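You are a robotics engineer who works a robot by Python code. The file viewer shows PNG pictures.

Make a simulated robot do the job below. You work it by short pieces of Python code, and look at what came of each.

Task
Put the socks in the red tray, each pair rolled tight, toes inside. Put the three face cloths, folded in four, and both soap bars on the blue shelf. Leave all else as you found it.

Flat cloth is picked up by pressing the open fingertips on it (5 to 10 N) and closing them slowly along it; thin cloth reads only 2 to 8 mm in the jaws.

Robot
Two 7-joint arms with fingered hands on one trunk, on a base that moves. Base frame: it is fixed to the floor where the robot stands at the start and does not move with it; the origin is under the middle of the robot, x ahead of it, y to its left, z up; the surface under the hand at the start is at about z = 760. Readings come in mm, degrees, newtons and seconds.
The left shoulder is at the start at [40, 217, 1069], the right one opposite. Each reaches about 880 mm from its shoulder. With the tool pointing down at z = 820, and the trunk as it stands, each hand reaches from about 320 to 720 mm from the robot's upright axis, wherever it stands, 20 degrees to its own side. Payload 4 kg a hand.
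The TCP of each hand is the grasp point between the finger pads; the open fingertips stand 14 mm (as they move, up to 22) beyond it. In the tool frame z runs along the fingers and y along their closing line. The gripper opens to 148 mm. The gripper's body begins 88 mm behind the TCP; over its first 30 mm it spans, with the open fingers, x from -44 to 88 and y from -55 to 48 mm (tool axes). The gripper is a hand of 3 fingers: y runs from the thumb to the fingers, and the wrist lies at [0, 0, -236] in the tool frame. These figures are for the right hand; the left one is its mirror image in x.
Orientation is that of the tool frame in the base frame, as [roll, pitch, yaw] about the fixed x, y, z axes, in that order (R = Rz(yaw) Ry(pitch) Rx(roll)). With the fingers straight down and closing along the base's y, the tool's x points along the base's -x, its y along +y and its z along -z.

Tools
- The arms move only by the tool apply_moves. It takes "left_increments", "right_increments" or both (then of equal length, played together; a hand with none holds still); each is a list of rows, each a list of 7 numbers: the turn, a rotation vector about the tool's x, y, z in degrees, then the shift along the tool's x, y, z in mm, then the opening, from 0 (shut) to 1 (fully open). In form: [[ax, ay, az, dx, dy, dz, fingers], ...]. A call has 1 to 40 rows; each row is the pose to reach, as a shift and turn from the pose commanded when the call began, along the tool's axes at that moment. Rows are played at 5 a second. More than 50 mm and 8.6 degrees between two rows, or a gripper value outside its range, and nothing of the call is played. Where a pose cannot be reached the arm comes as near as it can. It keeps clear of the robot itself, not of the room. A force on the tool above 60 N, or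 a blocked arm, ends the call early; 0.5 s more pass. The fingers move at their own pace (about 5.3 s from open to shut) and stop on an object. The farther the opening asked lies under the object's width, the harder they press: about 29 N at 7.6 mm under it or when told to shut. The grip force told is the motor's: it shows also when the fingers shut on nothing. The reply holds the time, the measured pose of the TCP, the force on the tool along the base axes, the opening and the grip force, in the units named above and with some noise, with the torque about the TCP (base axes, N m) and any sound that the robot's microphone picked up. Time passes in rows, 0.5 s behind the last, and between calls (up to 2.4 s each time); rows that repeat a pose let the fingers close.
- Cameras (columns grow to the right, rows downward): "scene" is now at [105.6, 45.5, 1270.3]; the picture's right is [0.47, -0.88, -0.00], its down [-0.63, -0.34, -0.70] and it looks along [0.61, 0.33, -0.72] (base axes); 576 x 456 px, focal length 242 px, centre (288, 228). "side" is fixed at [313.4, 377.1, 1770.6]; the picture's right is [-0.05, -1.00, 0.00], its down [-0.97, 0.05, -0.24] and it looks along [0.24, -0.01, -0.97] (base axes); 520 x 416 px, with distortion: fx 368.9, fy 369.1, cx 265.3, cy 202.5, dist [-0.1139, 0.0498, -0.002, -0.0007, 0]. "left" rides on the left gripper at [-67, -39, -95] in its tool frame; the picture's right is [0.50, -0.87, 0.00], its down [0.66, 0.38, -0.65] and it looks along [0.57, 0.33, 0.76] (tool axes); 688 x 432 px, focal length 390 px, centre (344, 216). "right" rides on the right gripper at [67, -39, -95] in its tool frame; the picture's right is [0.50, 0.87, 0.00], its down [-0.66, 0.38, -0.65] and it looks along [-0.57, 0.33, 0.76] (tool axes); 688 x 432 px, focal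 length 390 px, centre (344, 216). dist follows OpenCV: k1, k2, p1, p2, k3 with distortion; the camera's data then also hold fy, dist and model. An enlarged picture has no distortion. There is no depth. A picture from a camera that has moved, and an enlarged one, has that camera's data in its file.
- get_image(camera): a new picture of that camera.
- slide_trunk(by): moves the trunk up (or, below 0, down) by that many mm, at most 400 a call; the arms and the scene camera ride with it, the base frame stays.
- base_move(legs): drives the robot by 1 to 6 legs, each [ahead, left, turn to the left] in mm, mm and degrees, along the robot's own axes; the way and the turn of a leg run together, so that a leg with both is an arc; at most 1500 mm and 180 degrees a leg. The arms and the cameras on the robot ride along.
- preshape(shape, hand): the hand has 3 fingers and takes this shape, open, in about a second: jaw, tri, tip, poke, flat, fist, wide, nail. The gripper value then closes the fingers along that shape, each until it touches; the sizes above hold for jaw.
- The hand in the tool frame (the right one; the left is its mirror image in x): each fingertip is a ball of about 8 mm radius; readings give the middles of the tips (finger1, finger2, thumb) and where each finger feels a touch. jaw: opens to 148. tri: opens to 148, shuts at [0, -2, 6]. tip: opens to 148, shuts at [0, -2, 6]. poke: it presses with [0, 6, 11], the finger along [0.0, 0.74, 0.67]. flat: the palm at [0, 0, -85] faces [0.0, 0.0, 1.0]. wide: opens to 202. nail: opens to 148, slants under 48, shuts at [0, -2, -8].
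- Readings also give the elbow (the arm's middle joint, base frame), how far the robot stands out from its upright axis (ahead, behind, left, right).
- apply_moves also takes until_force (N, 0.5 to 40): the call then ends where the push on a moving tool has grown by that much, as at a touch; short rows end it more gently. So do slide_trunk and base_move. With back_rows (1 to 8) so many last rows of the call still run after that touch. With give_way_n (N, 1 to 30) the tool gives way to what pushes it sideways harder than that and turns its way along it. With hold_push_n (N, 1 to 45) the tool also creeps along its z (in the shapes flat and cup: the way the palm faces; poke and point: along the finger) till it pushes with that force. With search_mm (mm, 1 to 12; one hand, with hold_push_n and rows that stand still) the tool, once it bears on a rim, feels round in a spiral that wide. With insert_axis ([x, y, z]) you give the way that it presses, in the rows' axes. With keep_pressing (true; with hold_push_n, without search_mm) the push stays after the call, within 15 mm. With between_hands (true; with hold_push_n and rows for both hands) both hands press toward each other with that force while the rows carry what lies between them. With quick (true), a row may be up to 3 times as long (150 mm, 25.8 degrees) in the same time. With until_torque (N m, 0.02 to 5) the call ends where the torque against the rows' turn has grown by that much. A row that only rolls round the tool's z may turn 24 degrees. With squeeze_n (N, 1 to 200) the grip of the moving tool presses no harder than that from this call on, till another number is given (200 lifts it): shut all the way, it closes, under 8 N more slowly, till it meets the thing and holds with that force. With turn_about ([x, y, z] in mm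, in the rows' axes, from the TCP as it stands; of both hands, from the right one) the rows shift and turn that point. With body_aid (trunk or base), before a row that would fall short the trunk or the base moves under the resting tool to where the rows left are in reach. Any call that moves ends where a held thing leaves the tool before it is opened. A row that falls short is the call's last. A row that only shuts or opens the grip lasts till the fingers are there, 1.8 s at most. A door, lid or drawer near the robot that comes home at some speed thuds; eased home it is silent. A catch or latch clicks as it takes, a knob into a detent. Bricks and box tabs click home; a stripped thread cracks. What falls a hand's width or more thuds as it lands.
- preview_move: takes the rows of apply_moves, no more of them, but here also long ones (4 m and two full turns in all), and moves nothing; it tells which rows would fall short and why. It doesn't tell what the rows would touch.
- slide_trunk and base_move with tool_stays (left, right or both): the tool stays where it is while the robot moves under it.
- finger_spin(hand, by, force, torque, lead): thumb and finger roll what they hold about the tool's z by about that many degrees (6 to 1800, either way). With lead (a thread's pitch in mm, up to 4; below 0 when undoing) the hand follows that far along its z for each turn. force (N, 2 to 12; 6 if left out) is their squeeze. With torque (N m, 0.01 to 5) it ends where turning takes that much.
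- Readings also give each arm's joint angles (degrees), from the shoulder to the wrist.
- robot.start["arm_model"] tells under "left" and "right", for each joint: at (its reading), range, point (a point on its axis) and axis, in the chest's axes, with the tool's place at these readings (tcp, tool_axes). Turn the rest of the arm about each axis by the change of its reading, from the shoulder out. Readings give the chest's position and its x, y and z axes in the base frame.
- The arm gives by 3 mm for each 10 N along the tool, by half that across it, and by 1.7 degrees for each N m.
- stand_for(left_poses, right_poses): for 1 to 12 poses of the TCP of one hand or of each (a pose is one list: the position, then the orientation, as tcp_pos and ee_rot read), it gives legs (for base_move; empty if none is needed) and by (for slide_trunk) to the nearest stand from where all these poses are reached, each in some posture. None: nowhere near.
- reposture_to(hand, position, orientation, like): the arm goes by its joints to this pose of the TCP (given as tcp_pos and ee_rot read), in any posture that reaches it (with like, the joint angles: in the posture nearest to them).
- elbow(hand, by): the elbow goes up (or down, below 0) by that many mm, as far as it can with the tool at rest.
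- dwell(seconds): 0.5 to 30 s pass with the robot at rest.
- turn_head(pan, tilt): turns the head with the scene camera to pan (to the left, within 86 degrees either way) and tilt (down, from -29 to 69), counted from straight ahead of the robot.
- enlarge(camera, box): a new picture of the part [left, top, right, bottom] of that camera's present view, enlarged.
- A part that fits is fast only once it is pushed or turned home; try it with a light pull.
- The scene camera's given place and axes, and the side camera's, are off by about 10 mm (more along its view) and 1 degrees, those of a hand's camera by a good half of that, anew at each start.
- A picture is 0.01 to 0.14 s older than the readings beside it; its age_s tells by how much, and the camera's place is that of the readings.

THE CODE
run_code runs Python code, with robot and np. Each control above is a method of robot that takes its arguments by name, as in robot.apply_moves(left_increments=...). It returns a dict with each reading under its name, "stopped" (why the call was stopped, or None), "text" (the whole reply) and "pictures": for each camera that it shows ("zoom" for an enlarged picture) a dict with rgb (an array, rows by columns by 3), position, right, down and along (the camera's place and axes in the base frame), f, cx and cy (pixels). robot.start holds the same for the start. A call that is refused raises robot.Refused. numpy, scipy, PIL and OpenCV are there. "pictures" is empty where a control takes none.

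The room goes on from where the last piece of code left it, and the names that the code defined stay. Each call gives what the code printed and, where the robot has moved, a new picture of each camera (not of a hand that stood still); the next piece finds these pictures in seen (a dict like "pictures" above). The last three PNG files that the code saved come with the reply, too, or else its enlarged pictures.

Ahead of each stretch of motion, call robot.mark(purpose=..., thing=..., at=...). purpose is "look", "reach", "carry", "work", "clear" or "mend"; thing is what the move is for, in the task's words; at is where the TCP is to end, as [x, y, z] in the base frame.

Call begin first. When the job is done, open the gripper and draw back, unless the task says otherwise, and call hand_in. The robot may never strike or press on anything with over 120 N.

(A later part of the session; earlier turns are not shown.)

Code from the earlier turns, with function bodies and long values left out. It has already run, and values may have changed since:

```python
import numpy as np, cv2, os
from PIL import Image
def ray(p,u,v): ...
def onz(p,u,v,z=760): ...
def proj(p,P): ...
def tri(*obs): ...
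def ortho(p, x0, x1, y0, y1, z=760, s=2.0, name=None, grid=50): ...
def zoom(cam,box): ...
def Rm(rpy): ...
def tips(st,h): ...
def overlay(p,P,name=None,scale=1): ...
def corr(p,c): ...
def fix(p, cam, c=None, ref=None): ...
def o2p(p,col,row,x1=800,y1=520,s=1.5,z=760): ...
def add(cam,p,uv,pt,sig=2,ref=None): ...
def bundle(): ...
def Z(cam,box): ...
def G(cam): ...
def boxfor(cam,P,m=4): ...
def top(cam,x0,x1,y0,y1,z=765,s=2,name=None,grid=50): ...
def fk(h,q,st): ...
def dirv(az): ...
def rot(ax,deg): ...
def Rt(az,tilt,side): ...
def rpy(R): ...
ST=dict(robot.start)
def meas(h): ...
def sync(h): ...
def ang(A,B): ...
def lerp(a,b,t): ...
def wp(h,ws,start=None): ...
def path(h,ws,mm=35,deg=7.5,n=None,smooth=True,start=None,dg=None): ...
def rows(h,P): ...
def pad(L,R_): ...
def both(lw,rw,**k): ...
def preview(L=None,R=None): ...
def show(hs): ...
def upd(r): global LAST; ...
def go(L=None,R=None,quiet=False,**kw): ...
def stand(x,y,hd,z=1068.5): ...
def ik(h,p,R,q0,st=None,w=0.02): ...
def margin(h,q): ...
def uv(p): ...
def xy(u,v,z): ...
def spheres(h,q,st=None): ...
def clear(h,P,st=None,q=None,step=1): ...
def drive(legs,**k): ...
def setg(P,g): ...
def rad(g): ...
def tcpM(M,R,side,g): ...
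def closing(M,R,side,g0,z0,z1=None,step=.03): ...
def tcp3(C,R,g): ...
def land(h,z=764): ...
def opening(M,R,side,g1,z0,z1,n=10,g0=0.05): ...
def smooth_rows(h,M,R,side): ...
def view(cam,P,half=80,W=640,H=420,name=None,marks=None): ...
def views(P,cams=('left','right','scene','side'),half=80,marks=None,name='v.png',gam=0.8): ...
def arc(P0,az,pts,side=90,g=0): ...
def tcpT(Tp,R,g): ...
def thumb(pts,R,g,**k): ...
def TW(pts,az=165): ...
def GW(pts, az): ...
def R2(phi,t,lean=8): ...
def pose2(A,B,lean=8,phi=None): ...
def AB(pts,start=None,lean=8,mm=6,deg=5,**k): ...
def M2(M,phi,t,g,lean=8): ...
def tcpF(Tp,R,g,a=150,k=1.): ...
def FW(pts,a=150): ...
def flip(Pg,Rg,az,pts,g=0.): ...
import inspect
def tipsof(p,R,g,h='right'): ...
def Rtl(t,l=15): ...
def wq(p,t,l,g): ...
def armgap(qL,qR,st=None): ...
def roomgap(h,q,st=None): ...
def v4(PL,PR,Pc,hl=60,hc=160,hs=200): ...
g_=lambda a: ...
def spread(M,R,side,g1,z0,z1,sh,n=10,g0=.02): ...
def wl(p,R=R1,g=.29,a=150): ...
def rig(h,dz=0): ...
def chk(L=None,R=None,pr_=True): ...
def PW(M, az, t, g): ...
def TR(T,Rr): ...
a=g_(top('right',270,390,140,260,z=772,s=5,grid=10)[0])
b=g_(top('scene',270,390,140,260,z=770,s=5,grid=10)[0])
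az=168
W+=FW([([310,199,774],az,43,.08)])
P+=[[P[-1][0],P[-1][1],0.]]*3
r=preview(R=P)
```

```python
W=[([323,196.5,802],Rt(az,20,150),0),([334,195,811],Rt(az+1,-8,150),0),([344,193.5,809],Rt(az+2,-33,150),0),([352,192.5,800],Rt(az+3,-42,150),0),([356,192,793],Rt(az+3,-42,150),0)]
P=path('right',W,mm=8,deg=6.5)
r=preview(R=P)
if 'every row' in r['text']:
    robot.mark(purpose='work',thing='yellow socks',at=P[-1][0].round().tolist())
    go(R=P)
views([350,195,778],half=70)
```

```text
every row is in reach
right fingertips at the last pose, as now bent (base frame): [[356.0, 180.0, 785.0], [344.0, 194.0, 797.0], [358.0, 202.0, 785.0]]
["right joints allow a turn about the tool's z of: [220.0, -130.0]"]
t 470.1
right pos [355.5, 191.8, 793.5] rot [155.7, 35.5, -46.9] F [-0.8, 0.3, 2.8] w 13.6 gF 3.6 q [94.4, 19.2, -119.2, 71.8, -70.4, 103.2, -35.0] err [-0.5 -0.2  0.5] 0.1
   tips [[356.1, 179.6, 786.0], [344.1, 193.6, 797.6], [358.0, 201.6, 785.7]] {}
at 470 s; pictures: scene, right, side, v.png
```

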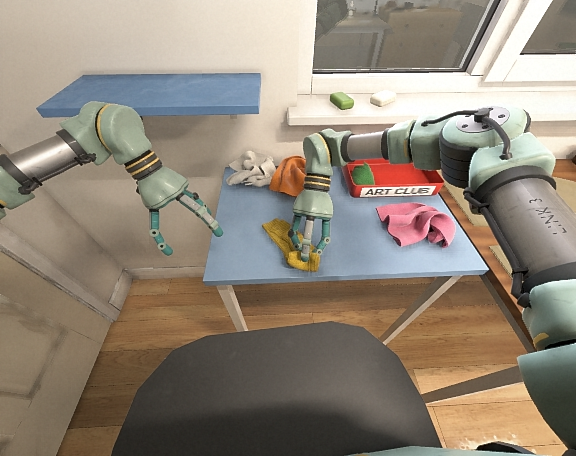

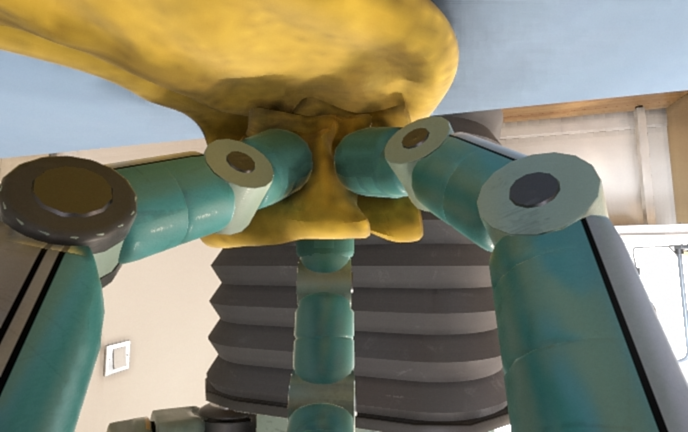

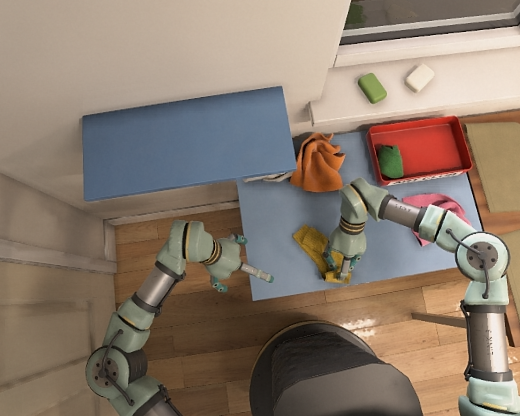

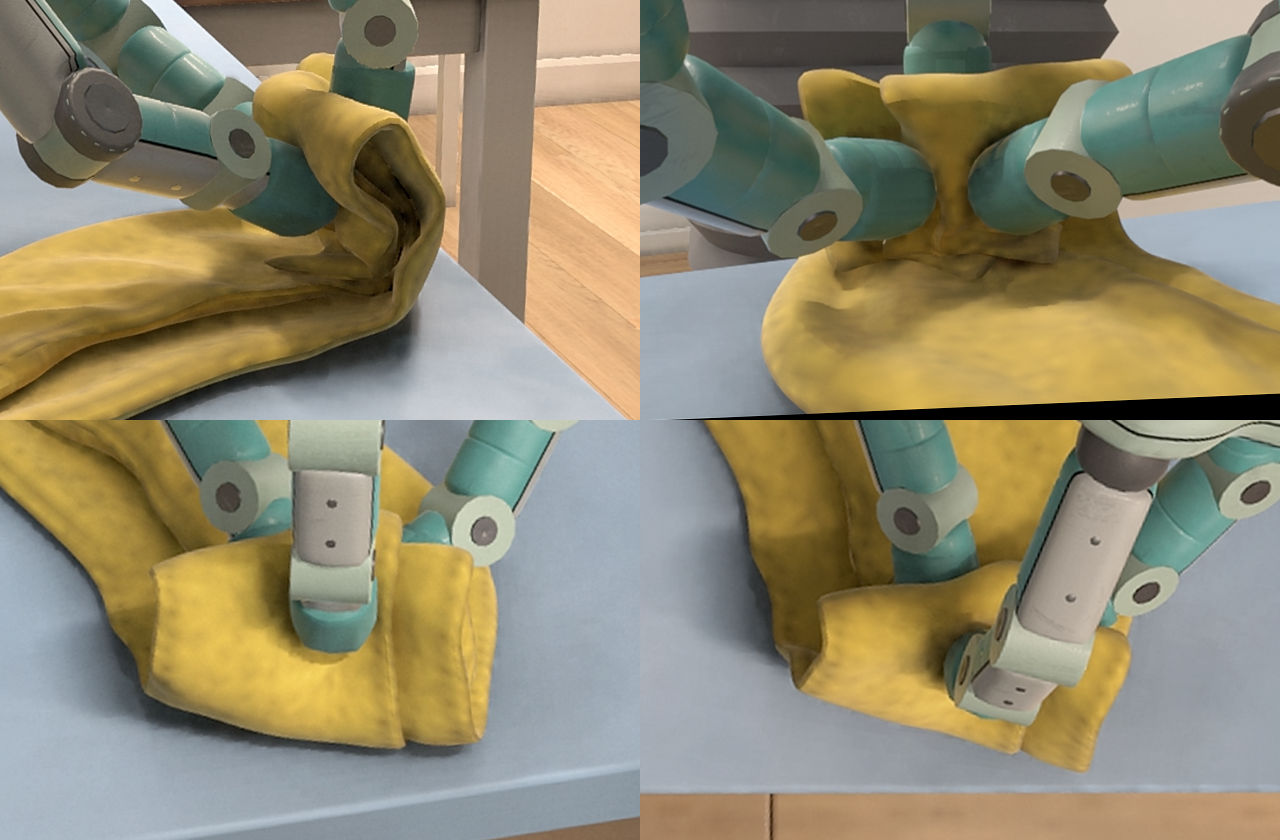

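```python
az=172
W=FW([([347,194,802],az,-36,.17),([350,194,804],az,-26,.26),([353,195,801],az+1,-15,.34),([355,196,793],az+2,-2,.36),([355,197,785],az+3,12,.34),([354,197,779.5],az+4,22,.32)])
P=path('right',W,mm=5,deg=5.5,dg=.036)
r=preview(R=P)
if 'every row' in r['text']:
    robot.mark(purpose='work',thing='yellow socks',at=P[-1][0].round().tolist())
    go(R=P)
views([360,200,775],half=80)
a=g_(top('right',300,480,130,310,z=775,s=3.5,grid=20)[0]);b=g_(top('side',300,480,130,310,z=768,s=3.5,grid=20)[0])
Image.fromarray(np.hstack([a,b])).save('t.png')
```

```text
every row is in reach
right fingertips at the last pose, as now bent (base frame): [[387.0, 183.0, 795.0], [372.0, 196.0, 788.0], [389.0, 205.0, 794.0]]
["right joints allow a turn about the tool's z of: [160.0, -230.0]"]
t 474.1
right pos [381.2, 195.1, 797.6] rot [-168.6, -18.7, -36.1] F [0.1, -0.6, 1.9] w 47.0 gF 0.1 q [113.3, 14.8, -129.6, 122.4, -129.7, 72.2, 45.5] err [ 0.1 -0.   0.7] 0.3
   tips [[396.1, 167.2, 797.7], [355.7, 197.0, 781.1], [399.9, 222.2, 799.1]] {}
at 474 s; pictures: scene, right, side, v.png, t.png
```

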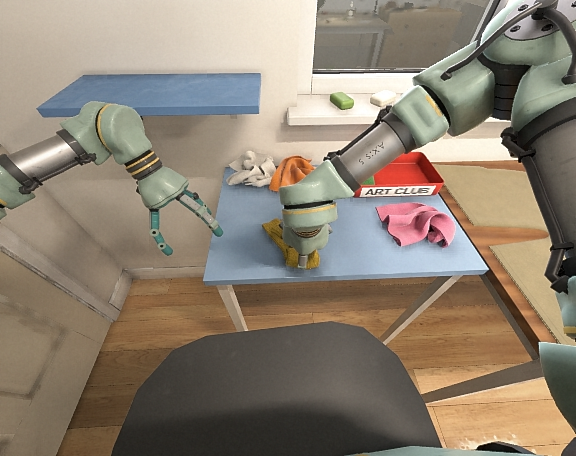

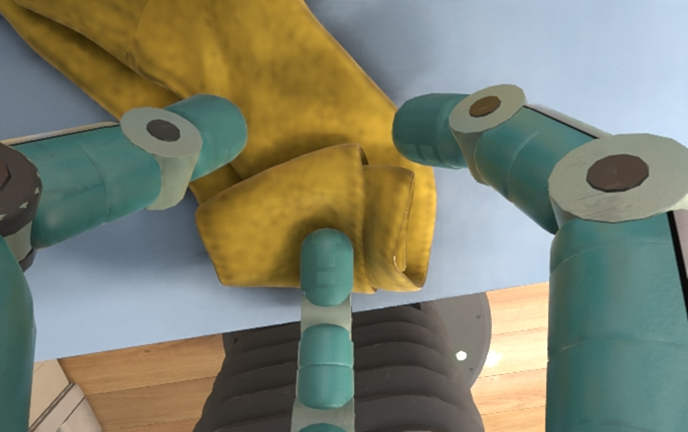

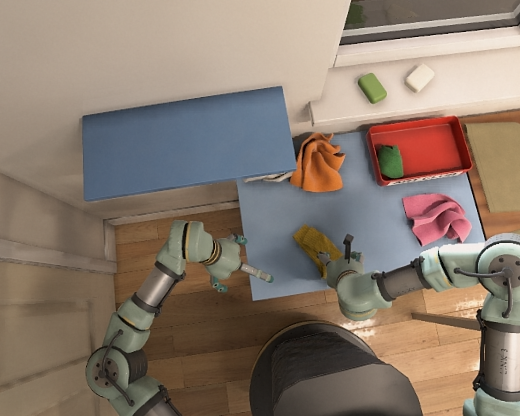

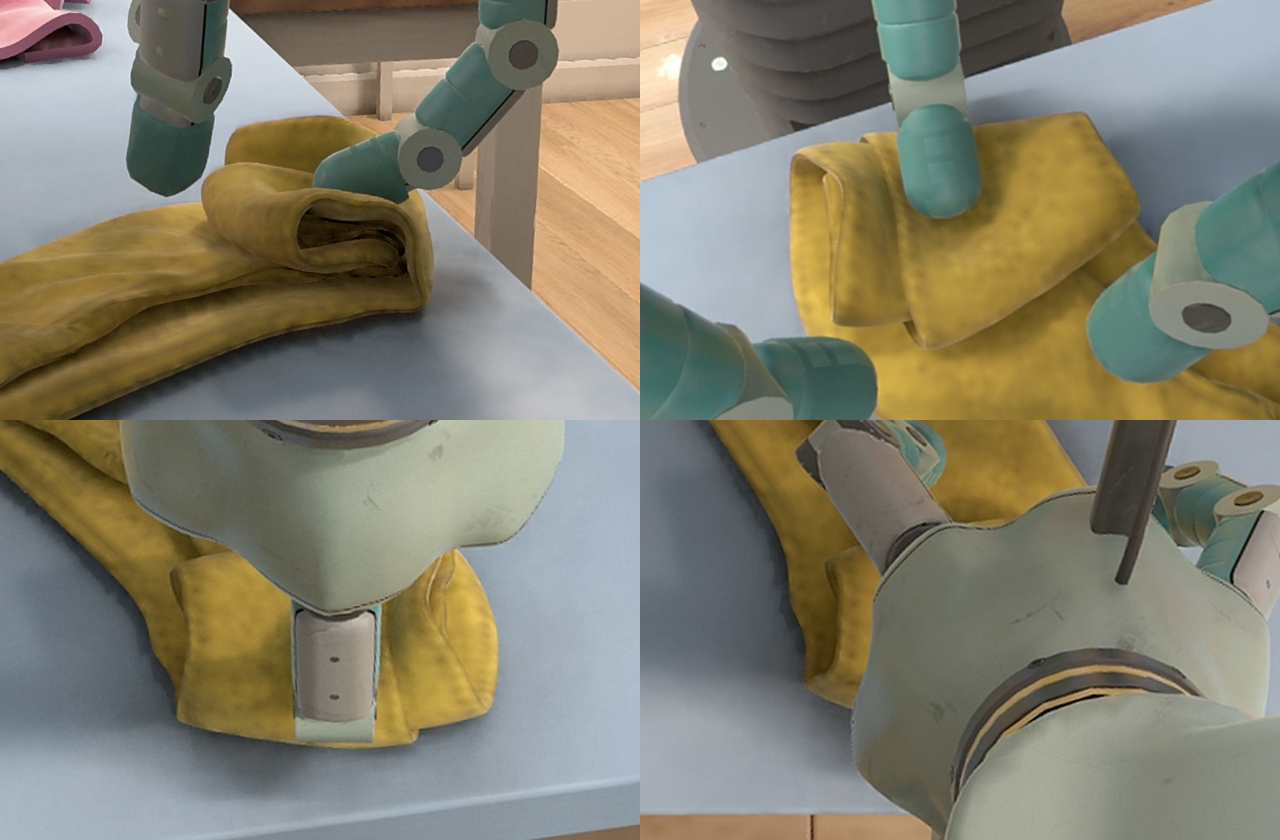

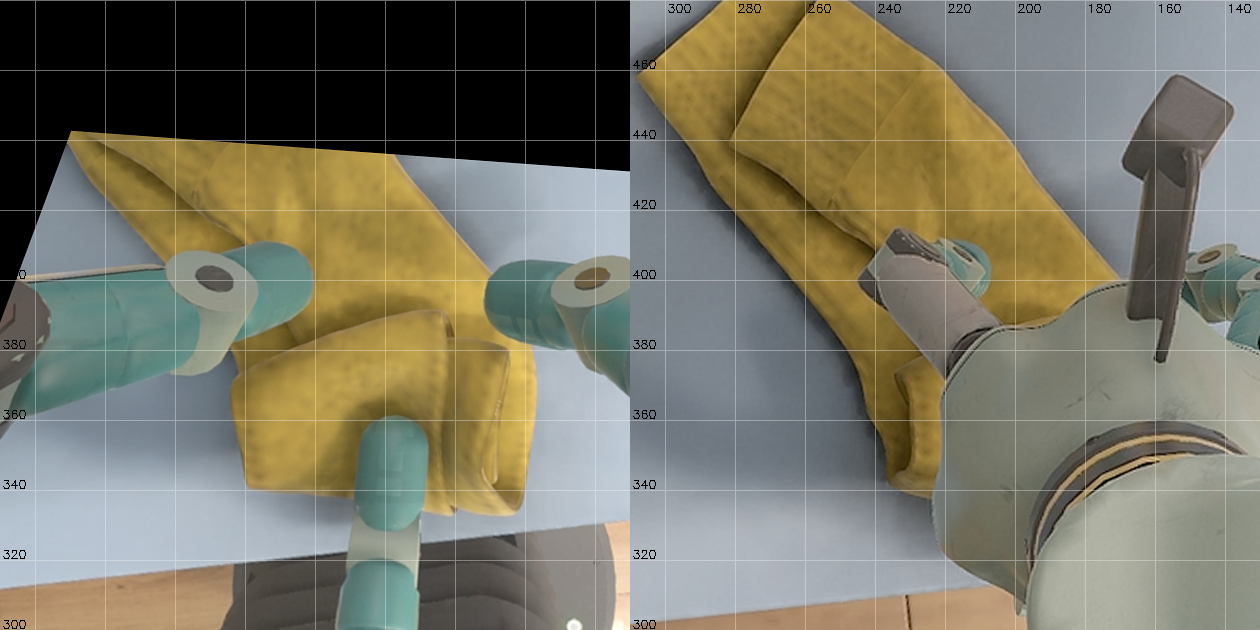

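```python
for y in(200,170,150,130):
    xe=313.3+(207-y)*np.tan(np.radians(6.2))
    for a1,a2 in((165,198),(172,205)):
        q=np.array(ST['right_joint angles']);out=[]
        for w in FW([([xe-36,y,752],a1,40,.42),([xe-12,y,749],a1,47,.33),([xe-3,y,776],a1,43,.1)])+[(np.array([xe+30,y+6,808.]),Rt((a1+a2)/2,0,150),0),(np.array([xe+62,y+18,797.]),Rt(a2,-42,150),0)]:
            q,e=ik('right',w[0],w[1],q);out.append((round(margin('right',q)),round(e,1),roomgap('right',q)[0]))
        print(y,a1,a2,out,roomgap('right',q))
```

```text
200 165 198 [(9, np.float64(0.0), 79), (9, np.float64(0.0), 64), (11, np.float64(0.0), 78), (32, np.float64(0.0), 99), (24, np.float64(0.1), -1)] (-1, 'wrist', 'shelf')
200 172 205 [(6, np.float64(0.0), 80), (3, np.float64(0.0), 65), (7, np.float64(0.0), 79), (32, np.float64(0.0), 99), (21, np.float64(0.1), -8)] (-8, 'wrist2', 'shelf')
170 165 198 [(5, np.float64(0.0), 79), (5, np.float64(0.0), 64), (6, np.float64(0.0), 78), (30, np.float64(0.0), 99), (25, np.float64(0.1), 19)] (19, 'wrist', 'shelf')
170 172 205 [(2, np.float64(0.0), 80), (1, np.float64(0.2), 65), (3, np.float64(0.0), 79), (26, np.float64(0.1), 99), (18, np.float64(0.1), 8)] (8, 'wrist', 'shelf')
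150 165 198 [(2, np.float64(0.0), 79), (2, np.float64(0.0), 64), (4, np.float64(0.0), 78), (28, np.float64(0.0), 99), (25, np.float64(0.1), 29)] (29, 'cam', 'table')
150 172 205 [(1, np.float64(4.7), 78), (1, np.float64(7.1), 66), (1, np.float64(0.9), 78), (24, np.float64(0.1), 99), (17, np.float64(0.1), 22)] (22, 'wrist', 'shelf')
130 165 198 [(1, np.float64(4.4), 77), (1, np.float64(2.3), 64), (1, np.float64(0.0), 78), (27, np.float64(0.0), 99), (21, np.float64(0.1), 29)] (29, 'cam', 'table')
130 172 205 [(1, np.float64(12.4), 73), (1, np.float64(13.9), 67), (1, np.float64(8.6), 74), (25, np.float64(0.0), 99), (18, np.float64(0.1), 29)] (29, 'cam', 'table')
at 474 s; pictures: none, as the robot has not moved
```

```python
P=path('right',FW([([357,197,787],182,12,.3),([362,197,786],194,0,.27),([362,197,780],205,-13,.26)]),mm=4,deg=5.5,dg=.036)
P+=path('right',FW([([319,165,780],188,-13,.26)]),mm=7,deg=3,start=P[-1])
for w in P[::2]: print(round(w[2],2),tipsof(*w).round().tolist())
P+=path('right',FW([([317,165,792],186,-12,.28),([310,167,803],180,0,.33)]),mm=6,deg=5,start=P[-1])
r=preview(R=P);c=chk(R=P)
if 'every row' in r['text'] and min(c)>10:
    robot.mark(purpose='work',thing='yellow socks',at=P[-1][0].round().tolist())
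    go(R=P)
views([325,175,775],half=80)
a=g_(top('right',270,450,100,280,z=778,s=3.5,grid=20)[0]);b=g_(top('side',270,450,100,280,z=768,s=3.5,grid=20)[0])
Image.fromarray(np.hstack([a,b])).save('t.png')
```

```text
0.31 [[399.0, 169.0, 797.0], [355.0, 197.0, 783.0], [400.0, 223.0, 797.0]]
0.29 [[404.0, 175.0, 794.0], [358.0, 197.0, 786.0], [400.0, 226.0, 794.0]]
0.28 [[407.0, 182.0, 788.0], [361.0, 197.0, 786.0], [397.0, 230.0, 787.0]]
0.27 [[409.0, 188.0, 779.0], [362.0, 197.0, 783.0], [393.0, 233.0, 779.0]]
0.26 [[408.0, 192.0, 771.0], [362.0, 197.0, 780.0], [388.0, 235.0, 771.0]]
0.26 [[398.0, 182.0, 771.0], [352.0, 190.0, 780.0], [381.0, 226.0, 771.0]]
0.26 [[388.0, 172.0, 771.0], [343.0, 183.0, 780.0], [374.0, 217.0, 771.0]]
0.26 [[377.0, 162.0, 771.0], [333.0, 176.0, 780.0], [366.0, 208.0, 771.0]]
0.26 [[367.0, 152.0, 771.0], [324.0, 169.0, 780.0], [359.0, 199.0, 771.0]]
every row is in reach
right fingertips at the last pose, as now bent (base frame): [[357.0, 140.0, 803.0], [312.0, 167.0, 803.0], [358.0, 195.0, 803.0]]
arms (144, 'palm', 'wrist', 8) room (69, 'wrist2', 'shelf', 'right', 8) qL [  84.   39.  -82.   85. -102.  106.    8.] qR [ 112.   25. -124.  116. -101.   70.   14.]
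["right joints allow a turn about the tool's z of: [160.0, -180.0]"]
t 479.2
right pos [341.9, 166.8, 808.3] rot [179.9, 0.1, -30.0] F [-0.1, 0.4, -0.4] w 46.4 gF 0.1 q [114.7, 23.5, -127.8, 117.2, -98.0, 66.0, 15.0] err [-0.5 -0.2 -0.7] 0.1
   tips [[358.1, 138.4, 802.7], [309.9, 166.9, 801.7], [357.9, 195.2, 803.3]] {}
at 479 s; pictures: scene, right, side, v.png, t.png
```

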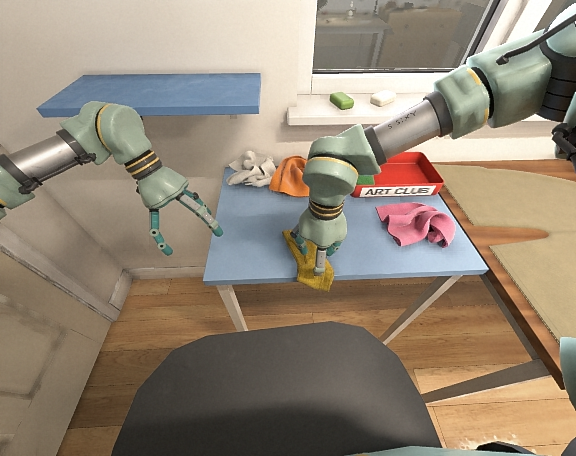

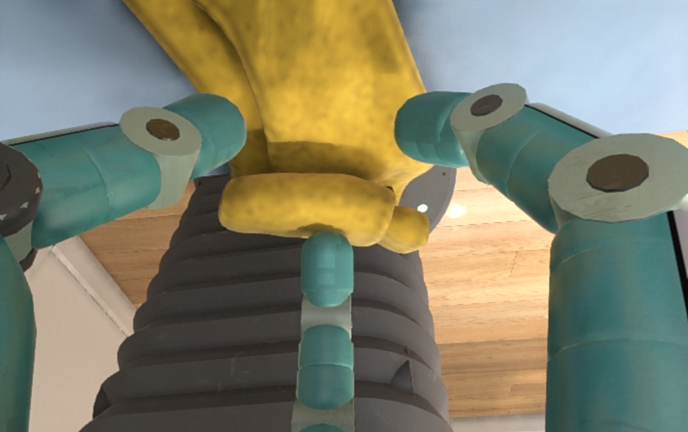

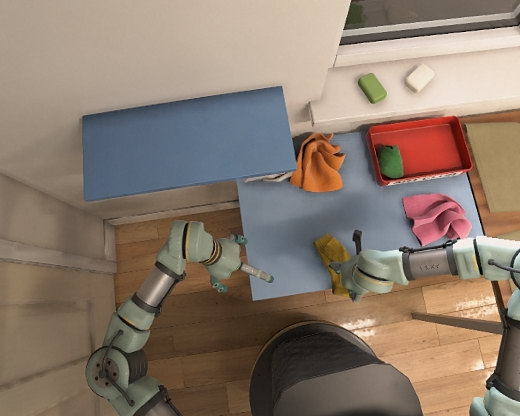

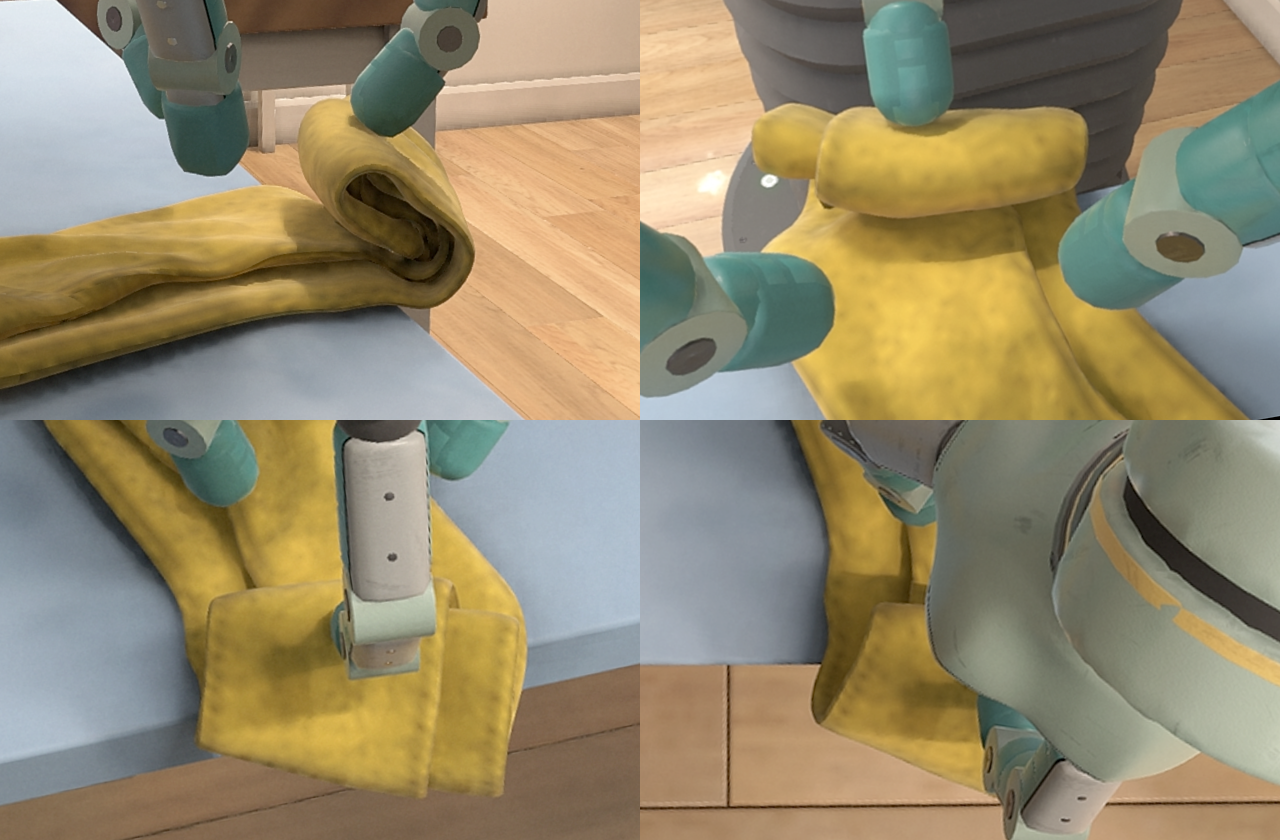

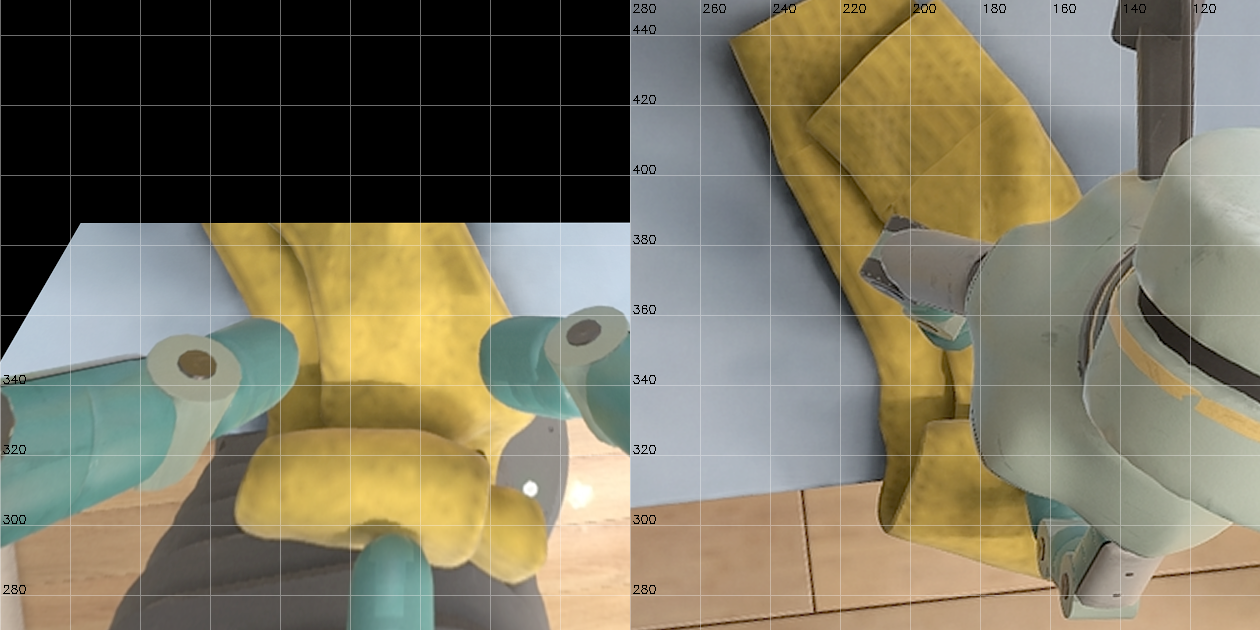

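```python
W=FW([([316,166,797],190,2,.25),([321,165,789],203,6,.17),([324,164,781],215,6,.11),([324,164,781],218,-2,.1)])
P=path('right',W,mm=5,deg=5.5,dg=.033)
for w in P[::2]+P[-1:]: print(round(w[2],2),tipsof(*w).round().tolist())
r=preview(R=P);c=chk(R=P)
if 'every row' in r['text'] and min(c)>10:
    robot.mark(purpose='work',thing='yellow socks',at=P[-1][0].round().tolist())
    go(R=P)
views([320,175,775],half=65)
```

```text
0.3 [[359.0, 143.0, 801.0], [312.0, 166.0, 801.0], [356.0, 195.0, 801.0]]
0.24 [[359.0, 152.0, 797.0], [317.0, 166.0, 796.0], [349.0, 195.0, 797.0]]
0.18 [[357.0, 160.0, 792.0], [320.0, 165.0, 790.0], [343.0, 194.0, 793.0]]
0.12 [[353.0, 165.0, 786.0], [323.0, 164.0, 783.0], [337.0, 190.0, 786.0]]
0.1 [[350.0, 168.0, 780.0], [324.0, 164.0, 781.0], [334.0, 189.0, 780.0]]
0.1 [[350.0, 168.0, 780.0], [324.0, 164.0, 781.0], [334.0, 189.0, 780.0]]
every row is in reach
right fingertips at the last pose, as now bent (base frame): [[366.0, 162.0, 780.0], [310.0, 154.0, 780.0], [331.0, 205.0, 780.0]]
arms (180, 'palm', 'cam', 8) room (84, 'palm', 'table', 'right', 8) qL [  84.   39.  -82.   85. -102.  106.    8.] qR [ 113.   19. -131.  114.  -96.   63.  -22.]
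["right joints allow a turn about the tool's z of: [200.0, -150.0]"]
t 481.7
right pos [336.1, 173.7, 786.2] rot [179.2, 1.5, 7.9] F [0.2, 0.2, 1.4] w 15.4 gF 2.4 q [112.0, 21.0, -128.7, 115.8, -98.6, 64.9, -21.2] err [-0.2  0.1 -0.3] 0.3
   tips [[347.3, 168.5, 782.4], [327.1, 168.0, 783.1], [333.9, 184.4, 782.7]] {}
at 482 s; pictures: scene, right, side, v.png
```

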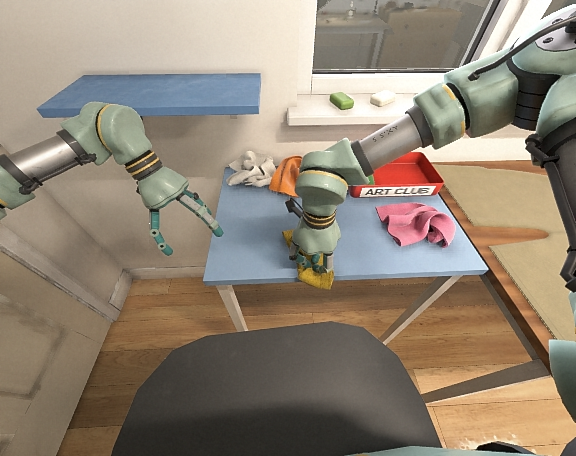

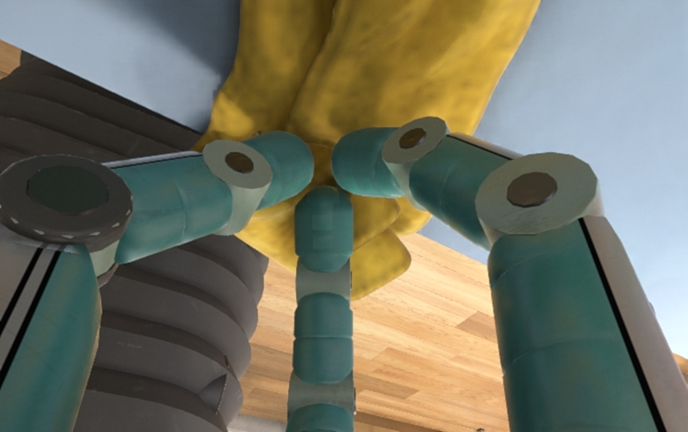

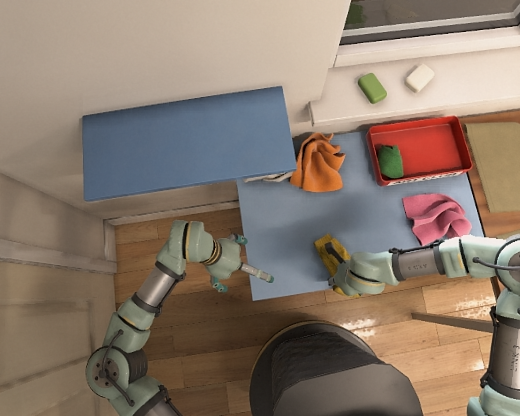

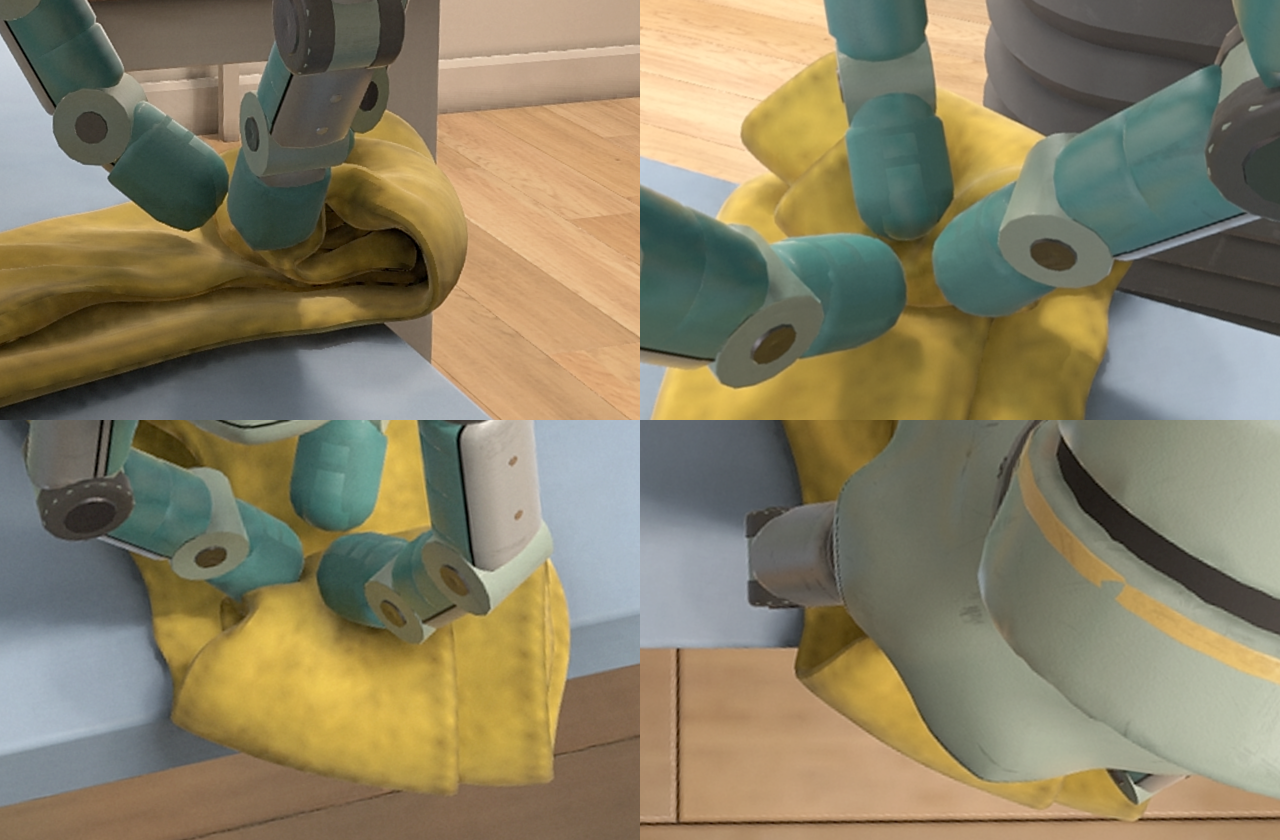

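```python
def TR2(T,Rr,roll):
    p,R,g=TR(T,Rr);T=np.array(T,float);ax=T-np.array(Rr,float);ax/=np.linalg.norm(ax)
    Q=rot(ax,-roll);return (T+Q@(p-T),Q@R,g)
Th=[333,187,781]
W=[TR2(Th,[319,164,792],12),TR2(Th,[304,163,804],22),TR2(Th,[285,166,801],18),TR2(Th,[273,168,782],12),TR2(Th,[277,170,760],6),TR2([332,187,781],[293,172,751],4)]
P=path('right',W,mm=7,deg=6,dg=.033)
print(len(P))
for w in P[::2]+P[-1:]: print(round(w[2],2),tipsof(*w).round().tolist())
r=preview(R=P);c=chk(R=P)
if 'every row' in r['text'] and min(c)>10:
    robot.mark(purpose='reach',thing='yellow socks',at=P[-1][0].round().tolist())
    go(R=P)
views([315,175,772],half=65)
```

```text
az 206 t -26 g 0.12 | az 184 t -37 g 0.24 | az 171 t -24 g 0.33 | az 168 t -1 g 0.38 | az 165 t 23 g 0.38 | az 163 t 42 g 0.29 | 21
0.1 [[350.0, 166.0, 781.0], [323.0, 164.0, 784.0], [334.0, 188.0, 780.0]]
0.12 [[348.0, 163.0, 784.0], [320.0, 164.0, 789.0], [333.0, 188.0, 781.0]]
0.16 [[346.0, 157.0, 788.0], [314.0, 163.0, 796.0], [333.0, 187.0, 781.0]]
0.22 [[343.0, 148.0, 792.0], [305.0, 163.0, 802.0], [333.0, 187.0, 781.0]]
0.29 [[337.0, 139.0, 794.0], [294.0, 164.0, 803.0], [333.0, 187.0, 781.0]]
0.34 [[329.0, 132.0, 794.0], [283.0, 166.0, 797.0], [333.0, 187.0, 780.0]]
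0.37 [[323.0, 129.0, 793.0], [276.0, 167.0, 788.0], [333.0, 187.0, 780.0]]
0.38 [[318.0, 127.0, 791.0], [274.0, 169.0, 776.0], [333.0, 187.0, 781.0]]
0.38 [[316.0, 128.0, 788.0], [276.0, 170.0, 765.0], [333.0, 187.0, 781.0]]
0.34 [[315.0, 132.0, 785.0], [283.0, 171.0, 756.0], [333.0, 187.0, 781.0]]
0.29 [[315.0, 139.0, 783.0], [293.0, 172.0, 751.0], [332.0, 187.0, 781.0]]
0.29 [[315.0, 139.0, 783.0], [293.0, 172.0, 751.0], [332.0, 187.0, 781.0]]
every row is in reach
right fingertips at the last pose, as now bent (base frame): [[313.0, 155.0, 778.0], [305.0, 169.0, 766.0], [319.0, 175.0, 776.0]]
arms (121, 'palm', 'wrist', 5) room (65, 'cam', 'table', 'right', 5) qL [  84.   39.  -82.   85. -102.  106.    8.] qR [ 112.  -14. -141.  134. -145.   96.   90.]
["right joints allow a turn about the tool's z of: [100.0, -50.0]"]
t 486.7
right pos [309.3, 167.9, 775.7] rot [-156.1, -38.5, -56.9] F [1.1, -0.2, -1.5] w 43.8 gF 0.2 q [110.1, -12.0, -139.0, 135.5, -147.7, 101.5, 87.6] err [-0.1  0.5 -0.3] 0.4
   tips [[314.6, 139.3, 783.3], [293.8, 172.8, 751.6], [331.6, 187.5, 780.9]] {}
at 487 s; pictures: scene, right, side, v.png
```

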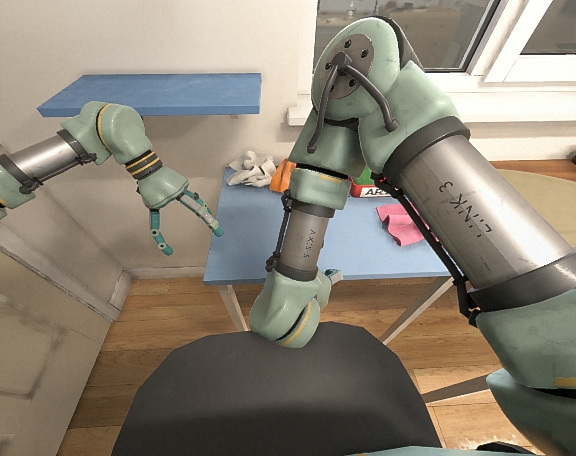

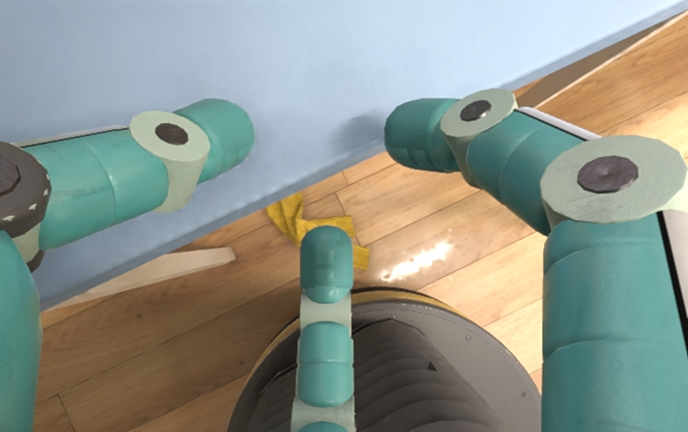

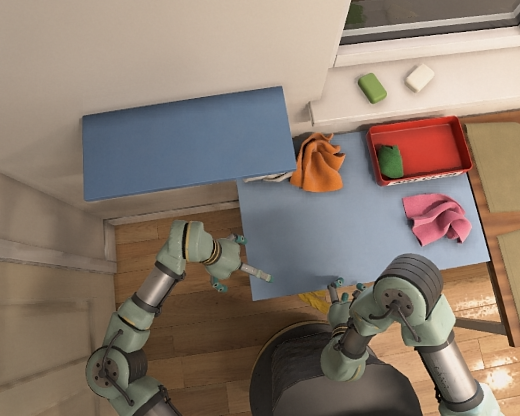

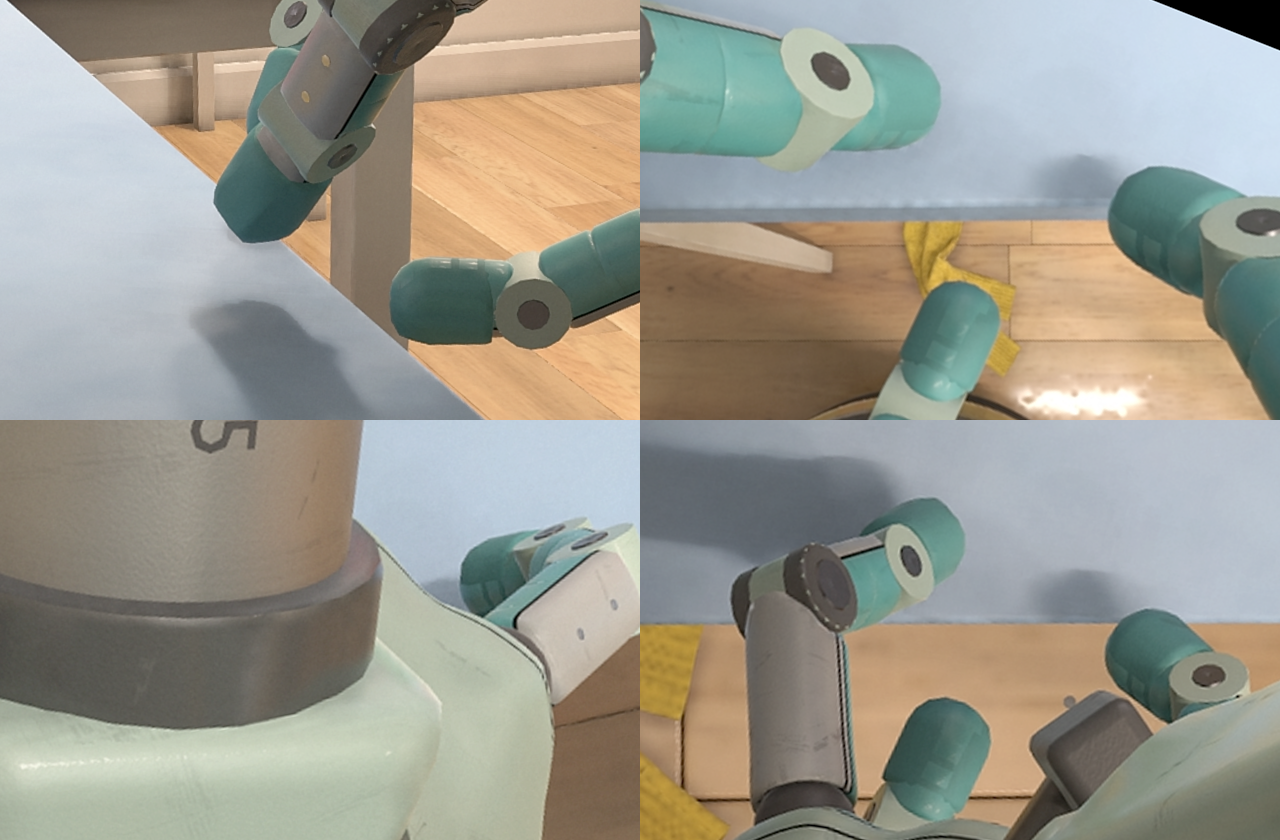

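```python
print([k for k in LAST if 'sound' in k or 'heard' in k],[l for l in LAST['text'].split('\n') if 'thud' in l or 'sound' in l])
I=[g_(top(c,100,600,-100,450,z=5,s=1.1,grid=50)[0]) for c in('right','side')]
J=[g_(top(c,100,600,-100,450,z=5,s=1.1,grid=50)[0]) for c in('scene',)]
Image.fromarray(np.vstack([np.hstack(I),np.hstack(J+[J[0]*0])])).save('t.png')
print({k:ST[k] for k in('trunk travel left (down, up)','stands out','robot x, y, heading','chest position')})
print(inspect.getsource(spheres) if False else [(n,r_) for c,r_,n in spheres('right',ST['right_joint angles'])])
```

```text
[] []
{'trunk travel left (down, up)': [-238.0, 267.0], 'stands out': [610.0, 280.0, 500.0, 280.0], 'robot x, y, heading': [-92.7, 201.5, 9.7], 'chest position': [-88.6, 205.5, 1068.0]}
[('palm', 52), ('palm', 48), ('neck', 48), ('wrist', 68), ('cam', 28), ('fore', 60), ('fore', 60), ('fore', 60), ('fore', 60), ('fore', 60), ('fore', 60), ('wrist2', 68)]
at 487 s; pictures: t.png
```

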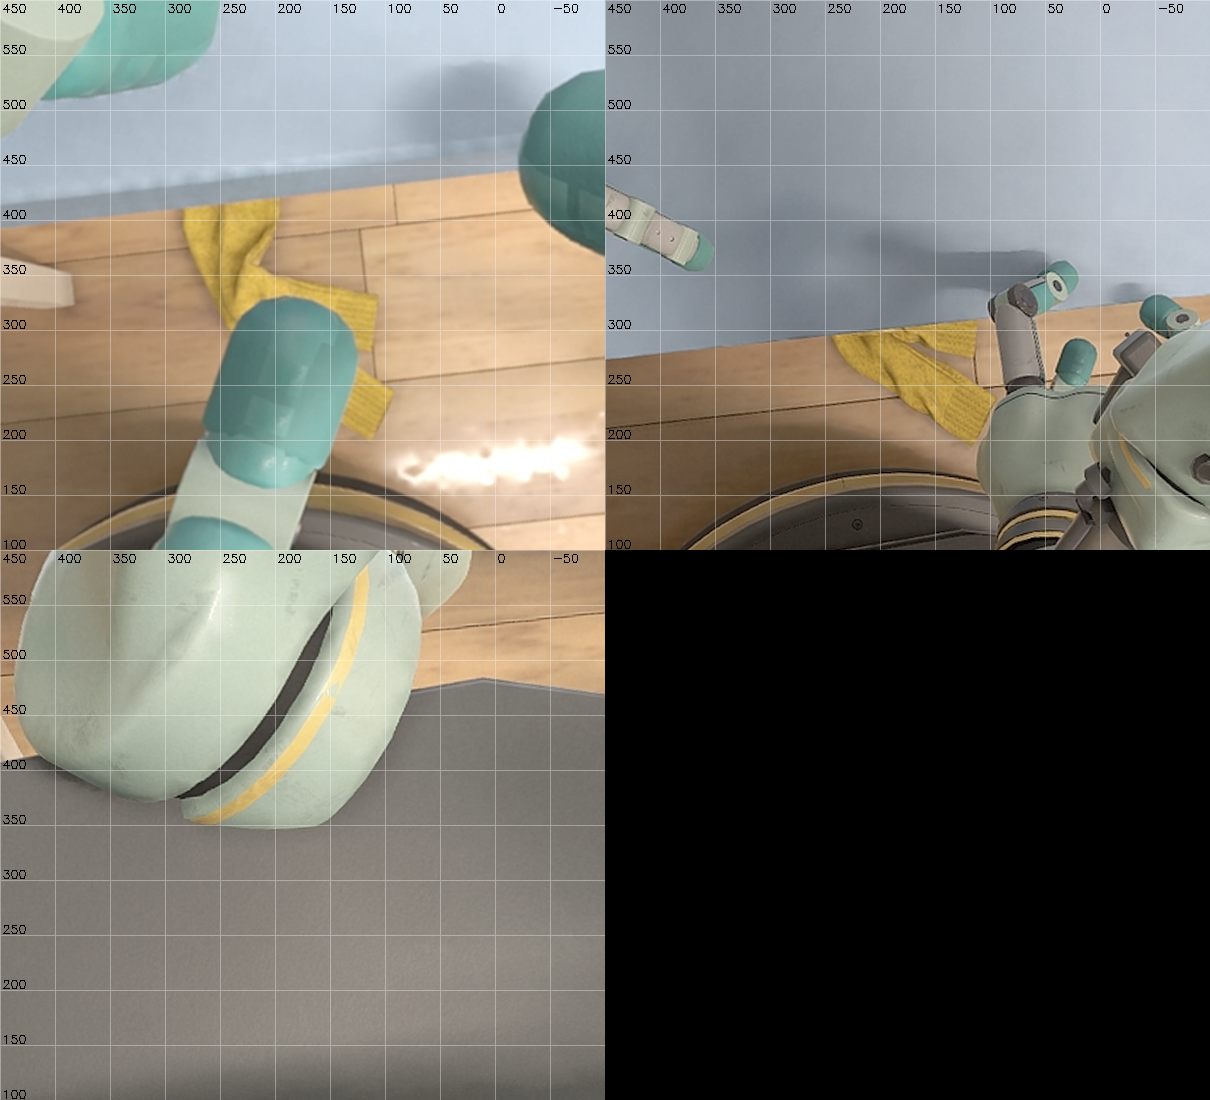

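```python
pl_=G('left');Image.fromarray(cv2.resize(np.ascontiguousarray(pl_['rgb'][::-1,::-1]),None,fx=1.6,fy=1.6)).save('l.png')
ps=G('side');Image.fromarray(g_(ortho(ps,-400,700,-700,1100,0,.6,None,100))).save('t.png')
for M in([235,120,12],[305,125,12]):
    R=Rt(180,15,90);r=robot.stand_for(right_poses=[list(tcpM(M,R,90,.3))+list(rpy(R))]);print(r['text'])
# own IK for candidate stands
for b in [(-130,205,55),(-150,205,55),(-150,205,65),(-150,150,80)]:
    st=stand(*b,830)
    for M in([235,120,9],[305,125,9]):
        out=[]
        for az_,side in((180,90),(180,210),(180,-30),(90,90),(90,210),(90,-30),(270,90),(270,210),(270,-30)):
            R=Rt(az_,18,side);best=None
            for q0 in([20,15,0,40,0,0,0],[20,15,-40,40,40,20,90],[20,15,40,40,-40,-20,-90]):
                q,e=ik('right',tcpM(M,R,side,.4),R,np.array(q0,float),st)
                if best is None or (e<1,margin('right',q))>(best[1]<1,margin('right',best[0])):best=(q,e)
            out.append((az_,side,round(best[1]),round(margin('right',best[0])),round(best[0][3])))
        print(b,M[:2],out)
```

```text
legs: None
by: None
legs: None
by: None
(-130, 205, 55) [235, 120] [(180, 90, 0, 50, 57), (180, 210, 0, 27, 57), (180, -30, 0, 53, 57), (90, 90, 0, 47, 49), (90, 210, 0, 47, 49), (90, -30, 0, 45, 49), (270, 90, 0, 47, 49), (270, 210, 0, 47, 49), (270, -30, 0, 47, 49)]
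(-130, 205, 55) [305, 125] [(180, 90, 0, 46, 48), (180, 210, 0, 38, 48), (180, -30, 0, 46, 48), (90, 90, 0, 31, 33), (90, 210, 0, 31, 33), (90, -30, 0, 31, 33), (270, 90, 0, 32, 34), (270, 210, 0, 32, 34), (270, -30, 0, 32, 34)]
(-150, 205, 55) [235, 120] [(180, 90, 0, 52, 55), (180, 210, 0, 30, 55), (180, -30, 0, 53, 55), (90, 90, 0, 44, 46), (90, 210, 0, 44, 46), (90, -30, 0, 44, 46), (270, 90, 0, 44, 46), (270, 210, 0, 44, 46), (270, -30, 0, 44, 46)]
(-150, 205, 55) [305, 125] [(180, 90, 0, 43, 45), (180, 210, 0, 39, 45), (180, -30, 0, 43, 45), (90, 90, 0, 22, 24), (90, 210, 0, 22, 24), (90, -30, 0, 22, 24), (270, 90, 0, 24, 26), (270, 210, 0, 24, 26), (270, -30, 0, 24, 26)]
(-150, 205, 65) [235, 120] [(180, 90, 0, 50, 56), (180, 210, 0, 12, 56), (180, -30, 0, 52, 56), (90, 90, 0, 47, 49), (90, 210, 0, 47, 49), (90, -30, 0, 42, 49), (270, 90, 0, 43, 45), (270, 210, 0, 43, 45), (270, -30, 0, 43, 45)]
(-150, 205, 65) [305, 125] [(180, 90, 0, 45, 47), (180, 210, 0, 34, 47), (180, -30, 0, 45, 47), (90, 90, 0, 31, 33), (90, 210, 0, 30, 32), (90, -30, 0, 31, 33), (270, 90, 0, 25, 27), (270, 210, 0, 25, 27), (270, -30, 0, 25, 27)]
(-150, 150, 80) [235, 120] [(180, 90, 0, 44, 56), (180, 210, 0, 11, 56), (180, -30, 0, 47, 56), (90, 90, 0, 48, 50), (90, 210, 0, 48, 50), (90, -30, 0, 32, 50), (270, 90, 0, 39, 46), (270, 210, 0, 43, 46), (270, -30, 0, 44, 46)]
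(-150, 150, 80) [305, 125] [(180, 90, 0, 46, 48), (180, 210, 0, 20, 48), (180, -30, 0, 46, 48), (90, 90, 0, 33, 35), (90, 210, 0, 33, 35), (90, -30, 0, 33, 35), (270, 90, 0, 27, 29), (270, 210, 0, 27, 29), (270, -30, 0, 27, 29)]
at 487 s; pictures: scene, side, l.png, t.png
```

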